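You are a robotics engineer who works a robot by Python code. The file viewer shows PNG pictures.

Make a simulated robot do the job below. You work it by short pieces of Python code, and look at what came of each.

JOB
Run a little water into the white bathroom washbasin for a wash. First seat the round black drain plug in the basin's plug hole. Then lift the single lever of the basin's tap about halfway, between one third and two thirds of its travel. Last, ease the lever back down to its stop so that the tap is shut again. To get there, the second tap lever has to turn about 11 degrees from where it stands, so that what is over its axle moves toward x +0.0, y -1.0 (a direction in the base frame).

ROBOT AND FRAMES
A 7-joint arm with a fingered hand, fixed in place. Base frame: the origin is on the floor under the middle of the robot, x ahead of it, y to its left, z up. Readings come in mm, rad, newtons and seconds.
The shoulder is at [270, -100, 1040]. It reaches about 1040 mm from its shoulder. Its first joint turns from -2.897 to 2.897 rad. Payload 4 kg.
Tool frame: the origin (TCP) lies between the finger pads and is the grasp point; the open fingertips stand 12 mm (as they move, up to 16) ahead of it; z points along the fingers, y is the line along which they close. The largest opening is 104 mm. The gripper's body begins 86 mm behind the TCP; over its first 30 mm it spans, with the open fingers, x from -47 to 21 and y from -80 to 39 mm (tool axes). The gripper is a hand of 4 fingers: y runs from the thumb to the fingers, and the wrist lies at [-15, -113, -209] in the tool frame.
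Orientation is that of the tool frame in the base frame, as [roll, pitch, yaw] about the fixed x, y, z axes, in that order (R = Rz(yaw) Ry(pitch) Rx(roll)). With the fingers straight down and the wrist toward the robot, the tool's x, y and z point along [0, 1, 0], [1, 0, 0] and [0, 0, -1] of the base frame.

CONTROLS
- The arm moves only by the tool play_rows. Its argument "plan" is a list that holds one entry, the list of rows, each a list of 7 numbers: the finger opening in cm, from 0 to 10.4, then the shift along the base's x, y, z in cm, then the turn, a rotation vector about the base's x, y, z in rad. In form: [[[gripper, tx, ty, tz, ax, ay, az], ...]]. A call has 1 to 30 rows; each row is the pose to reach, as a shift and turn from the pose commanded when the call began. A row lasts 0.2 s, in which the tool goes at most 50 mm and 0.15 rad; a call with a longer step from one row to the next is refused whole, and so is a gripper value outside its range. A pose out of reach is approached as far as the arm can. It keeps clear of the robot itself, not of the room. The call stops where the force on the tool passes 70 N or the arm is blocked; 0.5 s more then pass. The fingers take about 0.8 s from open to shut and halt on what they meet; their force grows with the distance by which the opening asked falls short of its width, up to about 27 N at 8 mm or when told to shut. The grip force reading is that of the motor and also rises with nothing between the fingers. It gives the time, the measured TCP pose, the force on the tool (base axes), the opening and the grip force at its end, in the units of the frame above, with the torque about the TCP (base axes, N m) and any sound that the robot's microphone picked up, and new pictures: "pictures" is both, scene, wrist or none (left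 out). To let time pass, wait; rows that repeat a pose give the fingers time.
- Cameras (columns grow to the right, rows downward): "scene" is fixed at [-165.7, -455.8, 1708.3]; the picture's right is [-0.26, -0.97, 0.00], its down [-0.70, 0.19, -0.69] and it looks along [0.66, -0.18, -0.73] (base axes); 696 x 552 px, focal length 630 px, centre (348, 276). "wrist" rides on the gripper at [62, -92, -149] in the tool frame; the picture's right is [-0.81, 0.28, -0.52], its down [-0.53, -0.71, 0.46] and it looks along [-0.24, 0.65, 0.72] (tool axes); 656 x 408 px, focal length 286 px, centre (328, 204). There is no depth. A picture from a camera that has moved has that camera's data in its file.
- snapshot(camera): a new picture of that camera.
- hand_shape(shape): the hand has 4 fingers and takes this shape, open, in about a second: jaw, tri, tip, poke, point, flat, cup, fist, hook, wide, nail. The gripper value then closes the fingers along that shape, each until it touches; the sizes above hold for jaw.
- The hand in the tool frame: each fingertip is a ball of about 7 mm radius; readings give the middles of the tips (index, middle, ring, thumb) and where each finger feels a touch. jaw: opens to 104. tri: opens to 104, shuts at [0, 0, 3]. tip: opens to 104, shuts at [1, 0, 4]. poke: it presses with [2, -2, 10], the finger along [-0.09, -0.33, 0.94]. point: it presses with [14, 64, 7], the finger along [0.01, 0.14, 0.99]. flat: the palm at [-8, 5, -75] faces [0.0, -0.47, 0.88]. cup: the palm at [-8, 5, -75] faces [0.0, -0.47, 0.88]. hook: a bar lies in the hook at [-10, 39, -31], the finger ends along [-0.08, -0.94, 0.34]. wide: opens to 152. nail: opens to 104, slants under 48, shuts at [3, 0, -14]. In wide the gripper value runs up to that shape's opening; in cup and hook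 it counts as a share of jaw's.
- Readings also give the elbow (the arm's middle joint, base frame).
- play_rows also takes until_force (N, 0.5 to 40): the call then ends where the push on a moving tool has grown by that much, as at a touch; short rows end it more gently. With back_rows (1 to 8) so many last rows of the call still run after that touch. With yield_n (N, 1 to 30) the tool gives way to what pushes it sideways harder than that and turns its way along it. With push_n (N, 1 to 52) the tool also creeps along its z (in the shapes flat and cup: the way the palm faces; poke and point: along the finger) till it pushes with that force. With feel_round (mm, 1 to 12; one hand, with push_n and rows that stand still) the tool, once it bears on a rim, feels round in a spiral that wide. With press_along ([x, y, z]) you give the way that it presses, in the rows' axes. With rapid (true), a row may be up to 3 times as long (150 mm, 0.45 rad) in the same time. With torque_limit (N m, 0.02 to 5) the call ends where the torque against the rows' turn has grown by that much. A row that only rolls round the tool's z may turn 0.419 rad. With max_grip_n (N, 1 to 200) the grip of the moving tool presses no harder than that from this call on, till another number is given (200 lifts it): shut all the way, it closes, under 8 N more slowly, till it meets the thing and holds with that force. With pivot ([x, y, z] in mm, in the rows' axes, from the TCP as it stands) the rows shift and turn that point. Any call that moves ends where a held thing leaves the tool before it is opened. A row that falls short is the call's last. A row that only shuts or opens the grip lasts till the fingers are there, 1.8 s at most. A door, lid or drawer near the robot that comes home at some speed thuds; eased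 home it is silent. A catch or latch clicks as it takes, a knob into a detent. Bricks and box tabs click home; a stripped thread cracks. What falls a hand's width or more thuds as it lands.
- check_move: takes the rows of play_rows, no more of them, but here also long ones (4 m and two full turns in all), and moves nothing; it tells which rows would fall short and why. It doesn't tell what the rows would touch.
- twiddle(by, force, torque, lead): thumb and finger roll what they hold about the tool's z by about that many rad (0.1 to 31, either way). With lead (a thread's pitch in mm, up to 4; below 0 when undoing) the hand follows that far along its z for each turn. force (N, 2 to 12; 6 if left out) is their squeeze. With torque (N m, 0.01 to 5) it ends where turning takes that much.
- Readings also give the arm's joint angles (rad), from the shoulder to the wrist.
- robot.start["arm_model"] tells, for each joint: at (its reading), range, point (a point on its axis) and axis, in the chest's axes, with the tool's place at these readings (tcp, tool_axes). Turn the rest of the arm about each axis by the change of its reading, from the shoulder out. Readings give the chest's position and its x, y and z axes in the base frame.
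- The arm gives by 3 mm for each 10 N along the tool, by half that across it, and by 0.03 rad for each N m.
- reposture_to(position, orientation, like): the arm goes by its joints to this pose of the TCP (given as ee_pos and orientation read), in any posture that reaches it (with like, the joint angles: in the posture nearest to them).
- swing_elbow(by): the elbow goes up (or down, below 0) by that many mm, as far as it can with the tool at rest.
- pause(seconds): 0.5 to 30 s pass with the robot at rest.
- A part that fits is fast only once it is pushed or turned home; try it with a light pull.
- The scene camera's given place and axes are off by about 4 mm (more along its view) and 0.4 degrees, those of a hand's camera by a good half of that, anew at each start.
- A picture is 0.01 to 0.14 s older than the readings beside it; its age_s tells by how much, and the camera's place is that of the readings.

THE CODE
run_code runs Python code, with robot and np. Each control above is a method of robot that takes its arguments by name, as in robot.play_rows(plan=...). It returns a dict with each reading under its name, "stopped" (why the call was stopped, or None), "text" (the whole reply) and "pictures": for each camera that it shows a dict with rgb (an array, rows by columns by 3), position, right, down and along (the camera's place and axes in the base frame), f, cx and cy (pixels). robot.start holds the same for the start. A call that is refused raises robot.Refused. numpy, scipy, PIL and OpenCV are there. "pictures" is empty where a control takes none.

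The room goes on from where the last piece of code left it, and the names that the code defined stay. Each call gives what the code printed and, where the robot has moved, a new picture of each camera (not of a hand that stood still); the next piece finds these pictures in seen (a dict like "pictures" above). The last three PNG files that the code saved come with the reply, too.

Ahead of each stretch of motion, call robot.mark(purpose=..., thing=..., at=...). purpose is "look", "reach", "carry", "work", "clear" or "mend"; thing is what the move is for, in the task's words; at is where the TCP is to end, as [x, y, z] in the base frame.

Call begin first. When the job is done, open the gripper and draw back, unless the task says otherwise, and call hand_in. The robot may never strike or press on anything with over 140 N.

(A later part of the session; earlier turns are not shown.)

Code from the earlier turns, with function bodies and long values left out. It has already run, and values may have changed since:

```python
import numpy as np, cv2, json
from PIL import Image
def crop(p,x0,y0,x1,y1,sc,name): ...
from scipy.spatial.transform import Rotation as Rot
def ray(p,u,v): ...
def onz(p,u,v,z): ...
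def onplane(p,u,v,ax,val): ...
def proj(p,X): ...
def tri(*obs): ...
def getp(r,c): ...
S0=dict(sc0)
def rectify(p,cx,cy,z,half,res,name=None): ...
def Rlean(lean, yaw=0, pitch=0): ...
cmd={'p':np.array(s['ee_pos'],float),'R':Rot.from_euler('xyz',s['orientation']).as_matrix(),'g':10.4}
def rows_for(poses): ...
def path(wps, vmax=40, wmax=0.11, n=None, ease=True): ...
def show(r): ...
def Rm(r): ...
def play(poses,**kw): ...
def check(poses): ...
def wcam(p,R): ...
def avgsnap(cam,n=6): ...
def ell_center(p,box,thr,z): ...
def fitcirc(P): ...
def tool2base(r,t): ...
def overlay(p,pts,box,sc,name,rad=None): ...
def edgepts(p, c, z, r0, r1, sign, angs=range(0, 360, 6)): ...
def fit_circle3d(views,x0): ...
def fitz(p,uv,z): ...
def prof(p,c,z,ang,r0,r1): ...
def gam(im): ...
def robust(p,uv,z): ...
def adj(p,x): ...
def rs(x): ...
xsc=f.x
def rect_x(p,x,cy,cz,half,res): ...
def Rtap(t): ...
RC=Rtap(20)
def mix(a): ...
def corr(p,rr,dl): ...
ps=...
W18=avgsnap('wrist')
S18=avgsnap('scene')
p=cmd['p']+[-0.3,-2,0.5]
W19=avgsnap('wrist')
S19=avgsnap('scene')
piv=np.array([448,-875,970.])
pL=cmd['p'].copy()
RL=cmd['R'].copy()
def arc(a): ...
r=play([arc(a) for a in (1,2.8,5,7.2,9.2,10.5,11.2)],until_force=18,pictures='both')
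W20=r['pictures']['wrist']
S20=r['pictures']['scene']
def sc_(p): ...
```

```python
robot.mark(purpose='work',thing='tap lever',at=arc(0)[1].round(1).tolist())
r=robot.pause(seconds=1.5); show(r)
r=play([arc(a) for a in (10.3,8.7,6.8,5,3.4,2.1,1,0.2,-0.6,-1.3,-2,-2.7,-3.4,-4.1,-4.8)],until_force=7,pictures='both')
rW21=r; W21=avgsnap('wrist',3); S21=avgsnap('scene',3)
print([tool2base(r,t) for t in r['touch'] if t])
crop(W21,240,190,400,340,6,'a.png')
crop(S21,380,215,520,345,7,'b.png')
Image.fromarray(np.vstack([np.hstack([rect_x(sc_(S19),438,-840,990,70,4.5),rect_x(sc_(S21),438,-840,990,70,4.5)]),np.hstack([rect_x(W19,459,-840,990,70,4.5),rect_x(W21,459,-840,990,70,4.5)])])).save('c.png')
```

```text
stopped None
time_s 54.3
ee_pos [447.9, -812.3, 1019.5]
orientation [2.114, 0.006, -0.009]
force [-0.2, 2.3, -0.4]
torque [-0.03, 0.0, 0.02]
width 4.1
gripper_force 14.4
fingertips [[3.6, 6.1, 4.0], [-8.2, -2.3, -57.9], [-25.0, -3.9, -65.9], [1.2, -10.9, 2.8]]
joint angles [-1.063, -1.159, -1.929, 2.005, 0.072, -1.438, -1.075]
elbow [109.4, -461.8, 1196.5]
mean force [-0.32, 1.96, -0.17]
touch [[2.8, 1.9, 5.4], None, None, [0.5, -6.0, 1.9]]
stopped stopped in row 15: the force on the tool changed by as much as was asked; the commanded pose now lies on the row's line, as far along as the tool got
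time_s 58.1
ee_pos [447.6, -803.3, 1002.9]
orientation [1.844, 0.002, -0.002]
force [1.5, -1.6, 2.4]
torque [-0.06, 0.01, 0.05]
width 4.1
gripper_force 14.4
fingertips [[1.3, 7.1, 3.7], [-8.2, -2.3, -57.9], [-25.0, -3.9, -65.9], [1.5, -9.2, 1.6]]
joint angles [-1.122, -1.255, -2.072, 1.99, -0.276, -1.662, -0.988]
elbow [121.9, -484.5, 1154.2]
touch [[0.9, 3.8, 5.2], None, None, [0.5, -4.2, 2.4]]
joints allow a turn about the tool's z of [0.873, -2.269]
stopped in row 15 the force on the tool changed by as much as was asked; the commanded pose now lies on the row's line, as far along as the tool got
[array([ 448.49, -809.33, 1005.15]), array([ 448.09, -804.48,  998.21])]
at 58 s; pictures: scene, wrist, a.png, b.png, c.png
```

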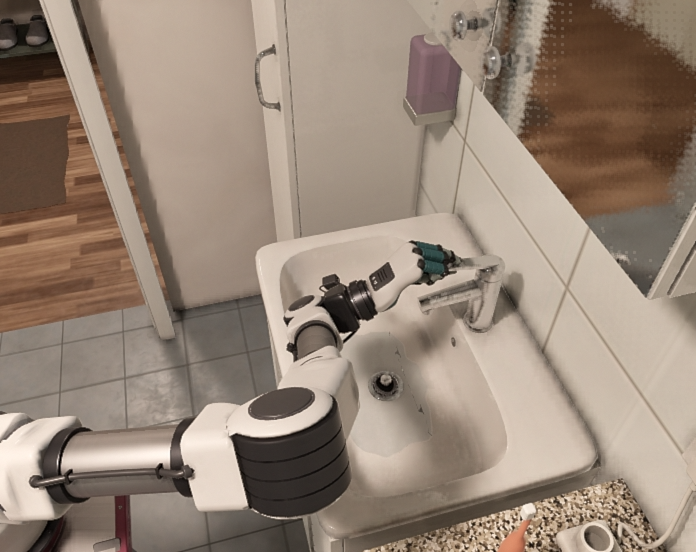

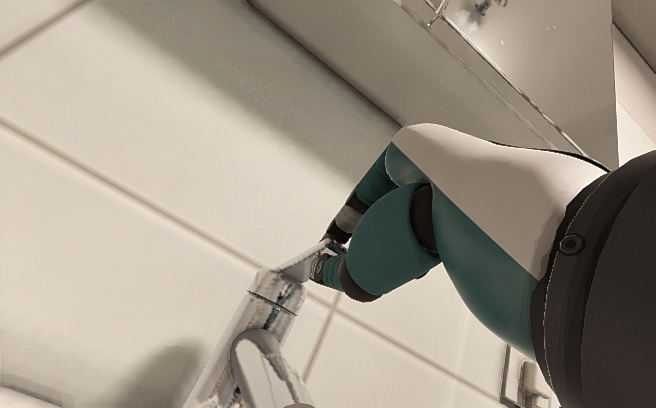

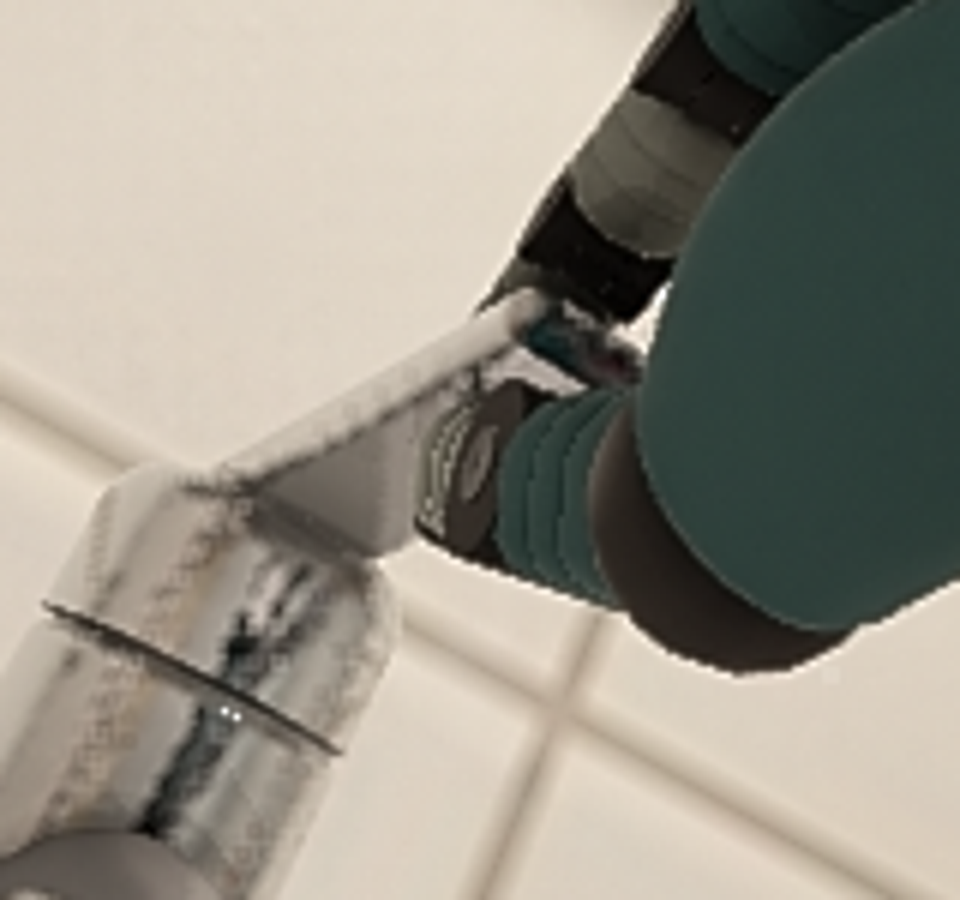

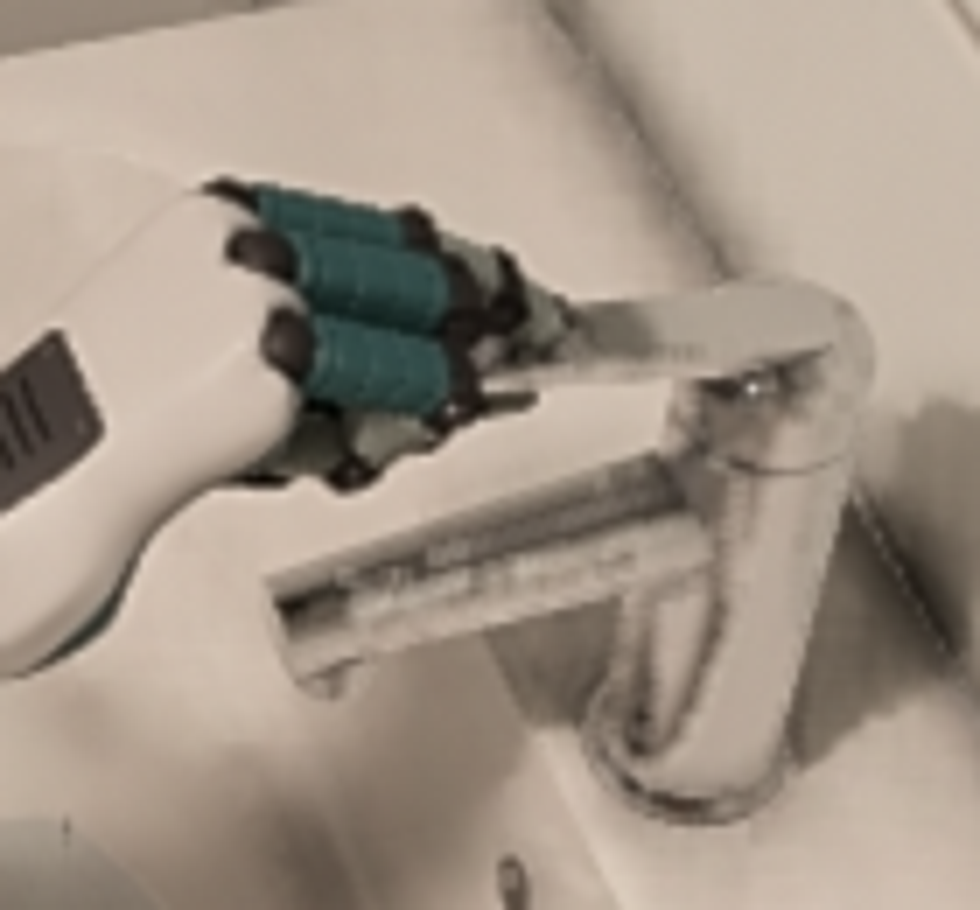

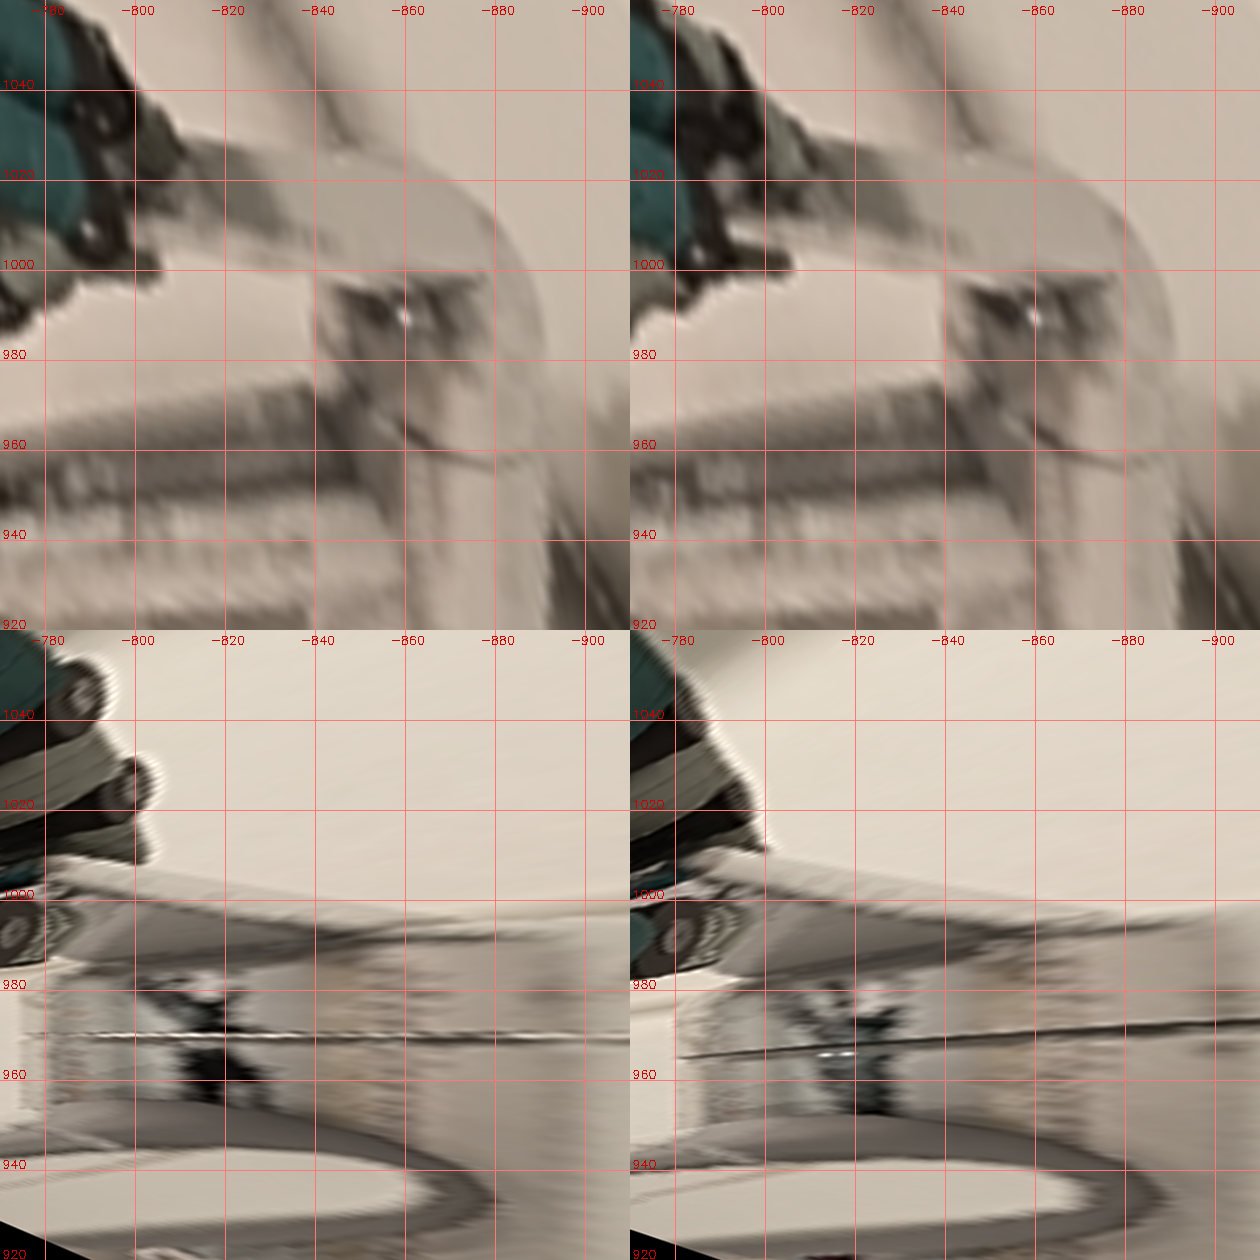

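```python
robot.mark(purpose='clear',thing='tap lever',at=[450,-665,1075])
p0=cmd['p'].copy(); R0=cmd['R'].copy()
sv=dict(cmd); cmd['g']=3.6
leg=path([(3.6,p0+[0,32,6],Rtap(18)),(6,p0+[1,80,30],Rtap(28)),(10.4,np.array([450,-665,1075]),Rtap(42))],vmax=28,wmax=0.1)
cmd.update(sv)
ps=[(3.6,p0,R0)]+leg
for g,p,R in ps: print(round(g,1),np.round(p),'thumb',np.round(p+R@[0,-(g*5+7),3]))
t=robot.check_move(plan=[rows_for(ps)])['text']; print(t)
if t.startswith('every row'):
    r=play(ps,pictures='both')
    S22=avgsnap('scene',5); W22=avgsnap('wrist',2)
    a=np.array(Image.fromarray(S0['rgb']).crop((410,240,520,340)).resize((660,600),Image.BICUBIC)); b=np.array(Image.fromarray(S22['rgb']).crop((410,240,520,340)).resize((660,600),Image.BICUBIC))
    Image.fromarray(np.hstack([a,b])).save('a.png')
    crop(S22,335,320,455,465,6,'b.png')
```

```text
3.6 [ 448. -803. 1003.] thumb [ 448. -799.  978.]
3.6 [ 448. -792. 1004.] thumb [ 448. -788.  979.]
3.6 [ 448. -772. 1009.] thumb [ 448. -767.  984.]
4.7 [ 448. -749. 1018.] thumb [ 448. -740.  989.]
5.8 [ 449. -727. 1031.] thumb [ 449. -714.  997.]
7.2 [ 449. -706. 1043.] thumb [ 449. -686. 1005.]
8.7 [ 449. -686. 1058.] thumb [ 449. -658. 1015.]
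9.9 [ 450. -672. 1069.] thumb [ 450. -638. 1024.]
10.4 [ 450. -665. 1075.] thumb [ 450. -628. 1029.]
every row is in reach
fingertips at the last pose, as now bent (base frame): [[452.0, -672.0, 1078.0], [442.0, -619.0, 1111.0], [426.0, -612.0, 1116.0], [452.0, -659.0, 1067.0]]
stopped None
time_s 61.2
ee_pos [451.7, -664.5, 1075.0]
orientation [2.308, 0.005, 0.001]
force [-0.1, 0.2, 1.2]
torque [0.04, -0.02, 0.0]
width 95.6
gripper_force 0.0
fingertips [[1.5, 56.0, 2.9], [-8.3, -3.7, -47.0], [-25.3, -7.0, -55.9], [0.7, -58.8, 1.3]]
joint angles [-0.908, -1.018, -1.581, 2.363, 0.501, -1.578, -1.182]
elbow [78.2, -410.6, 1263.0]
joints allow a turn about the tool's z of [4.887, -4.712]
at 62 s; pictures: scene, wrist, a.png, b.png
```

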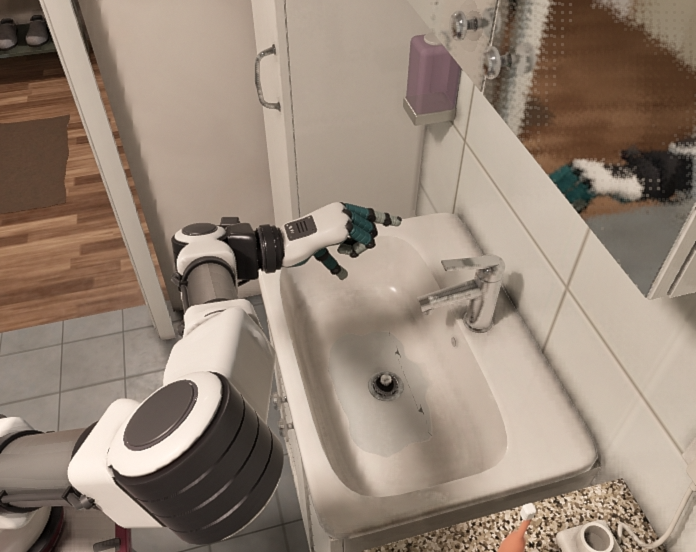

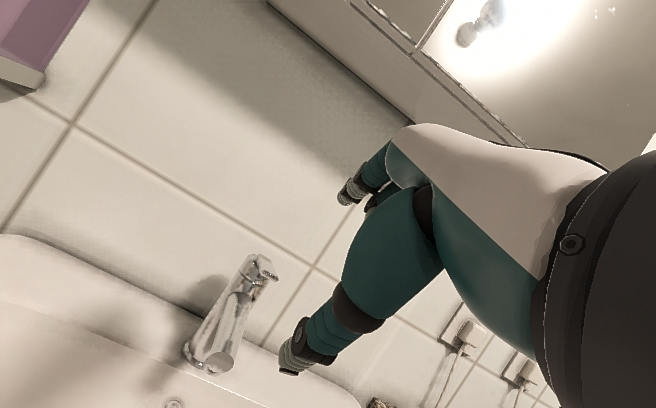

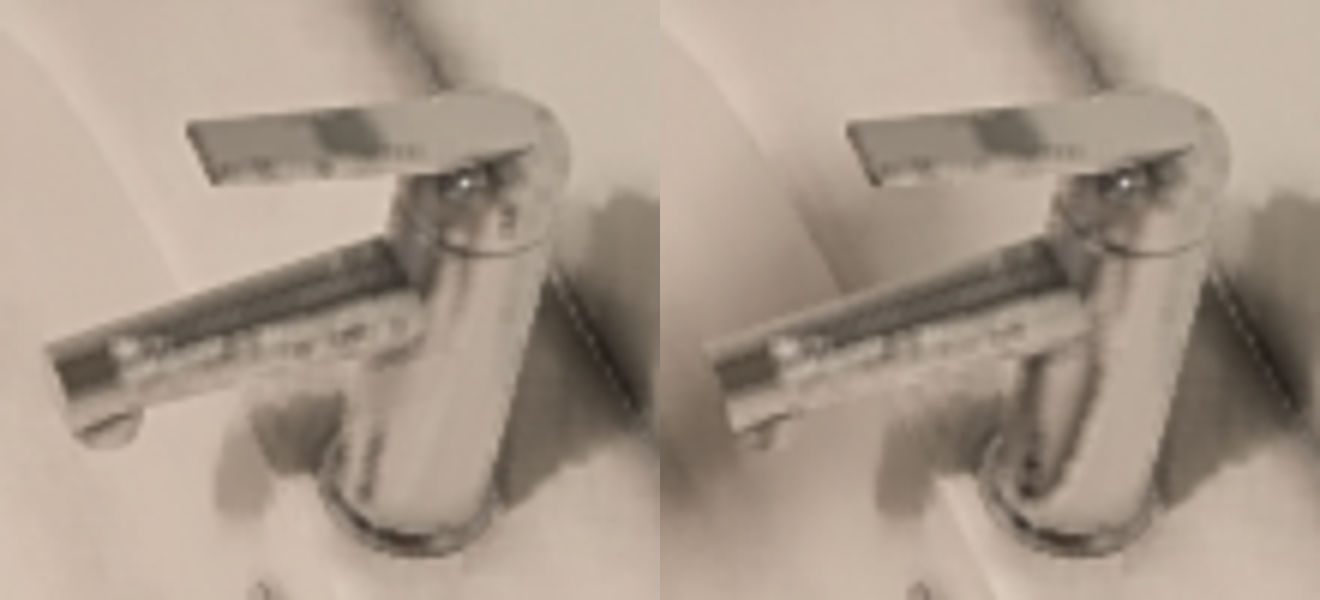

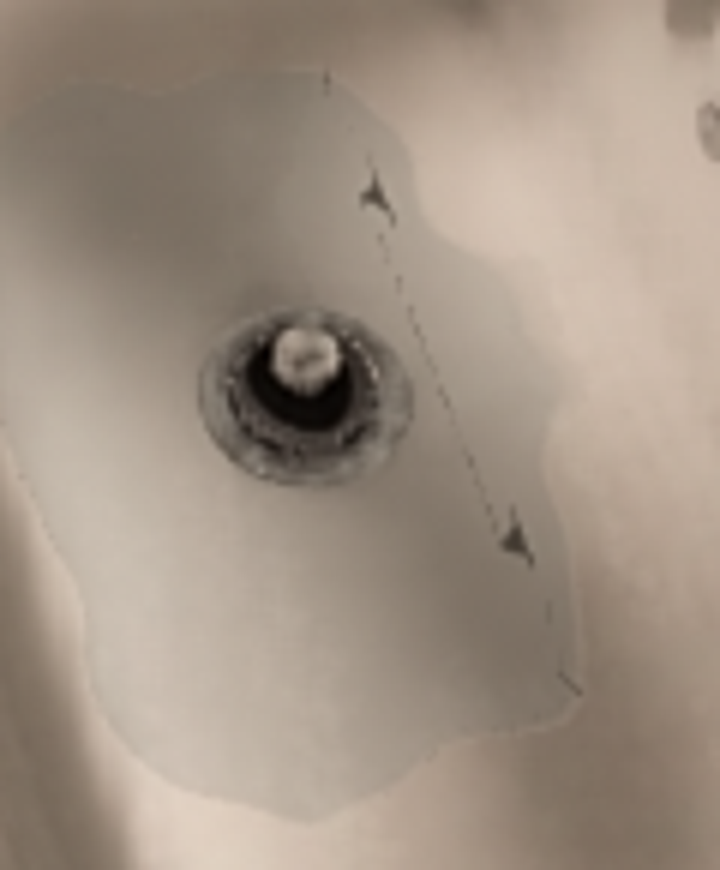

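Request:
hand_in()

```text
Handed in.
```

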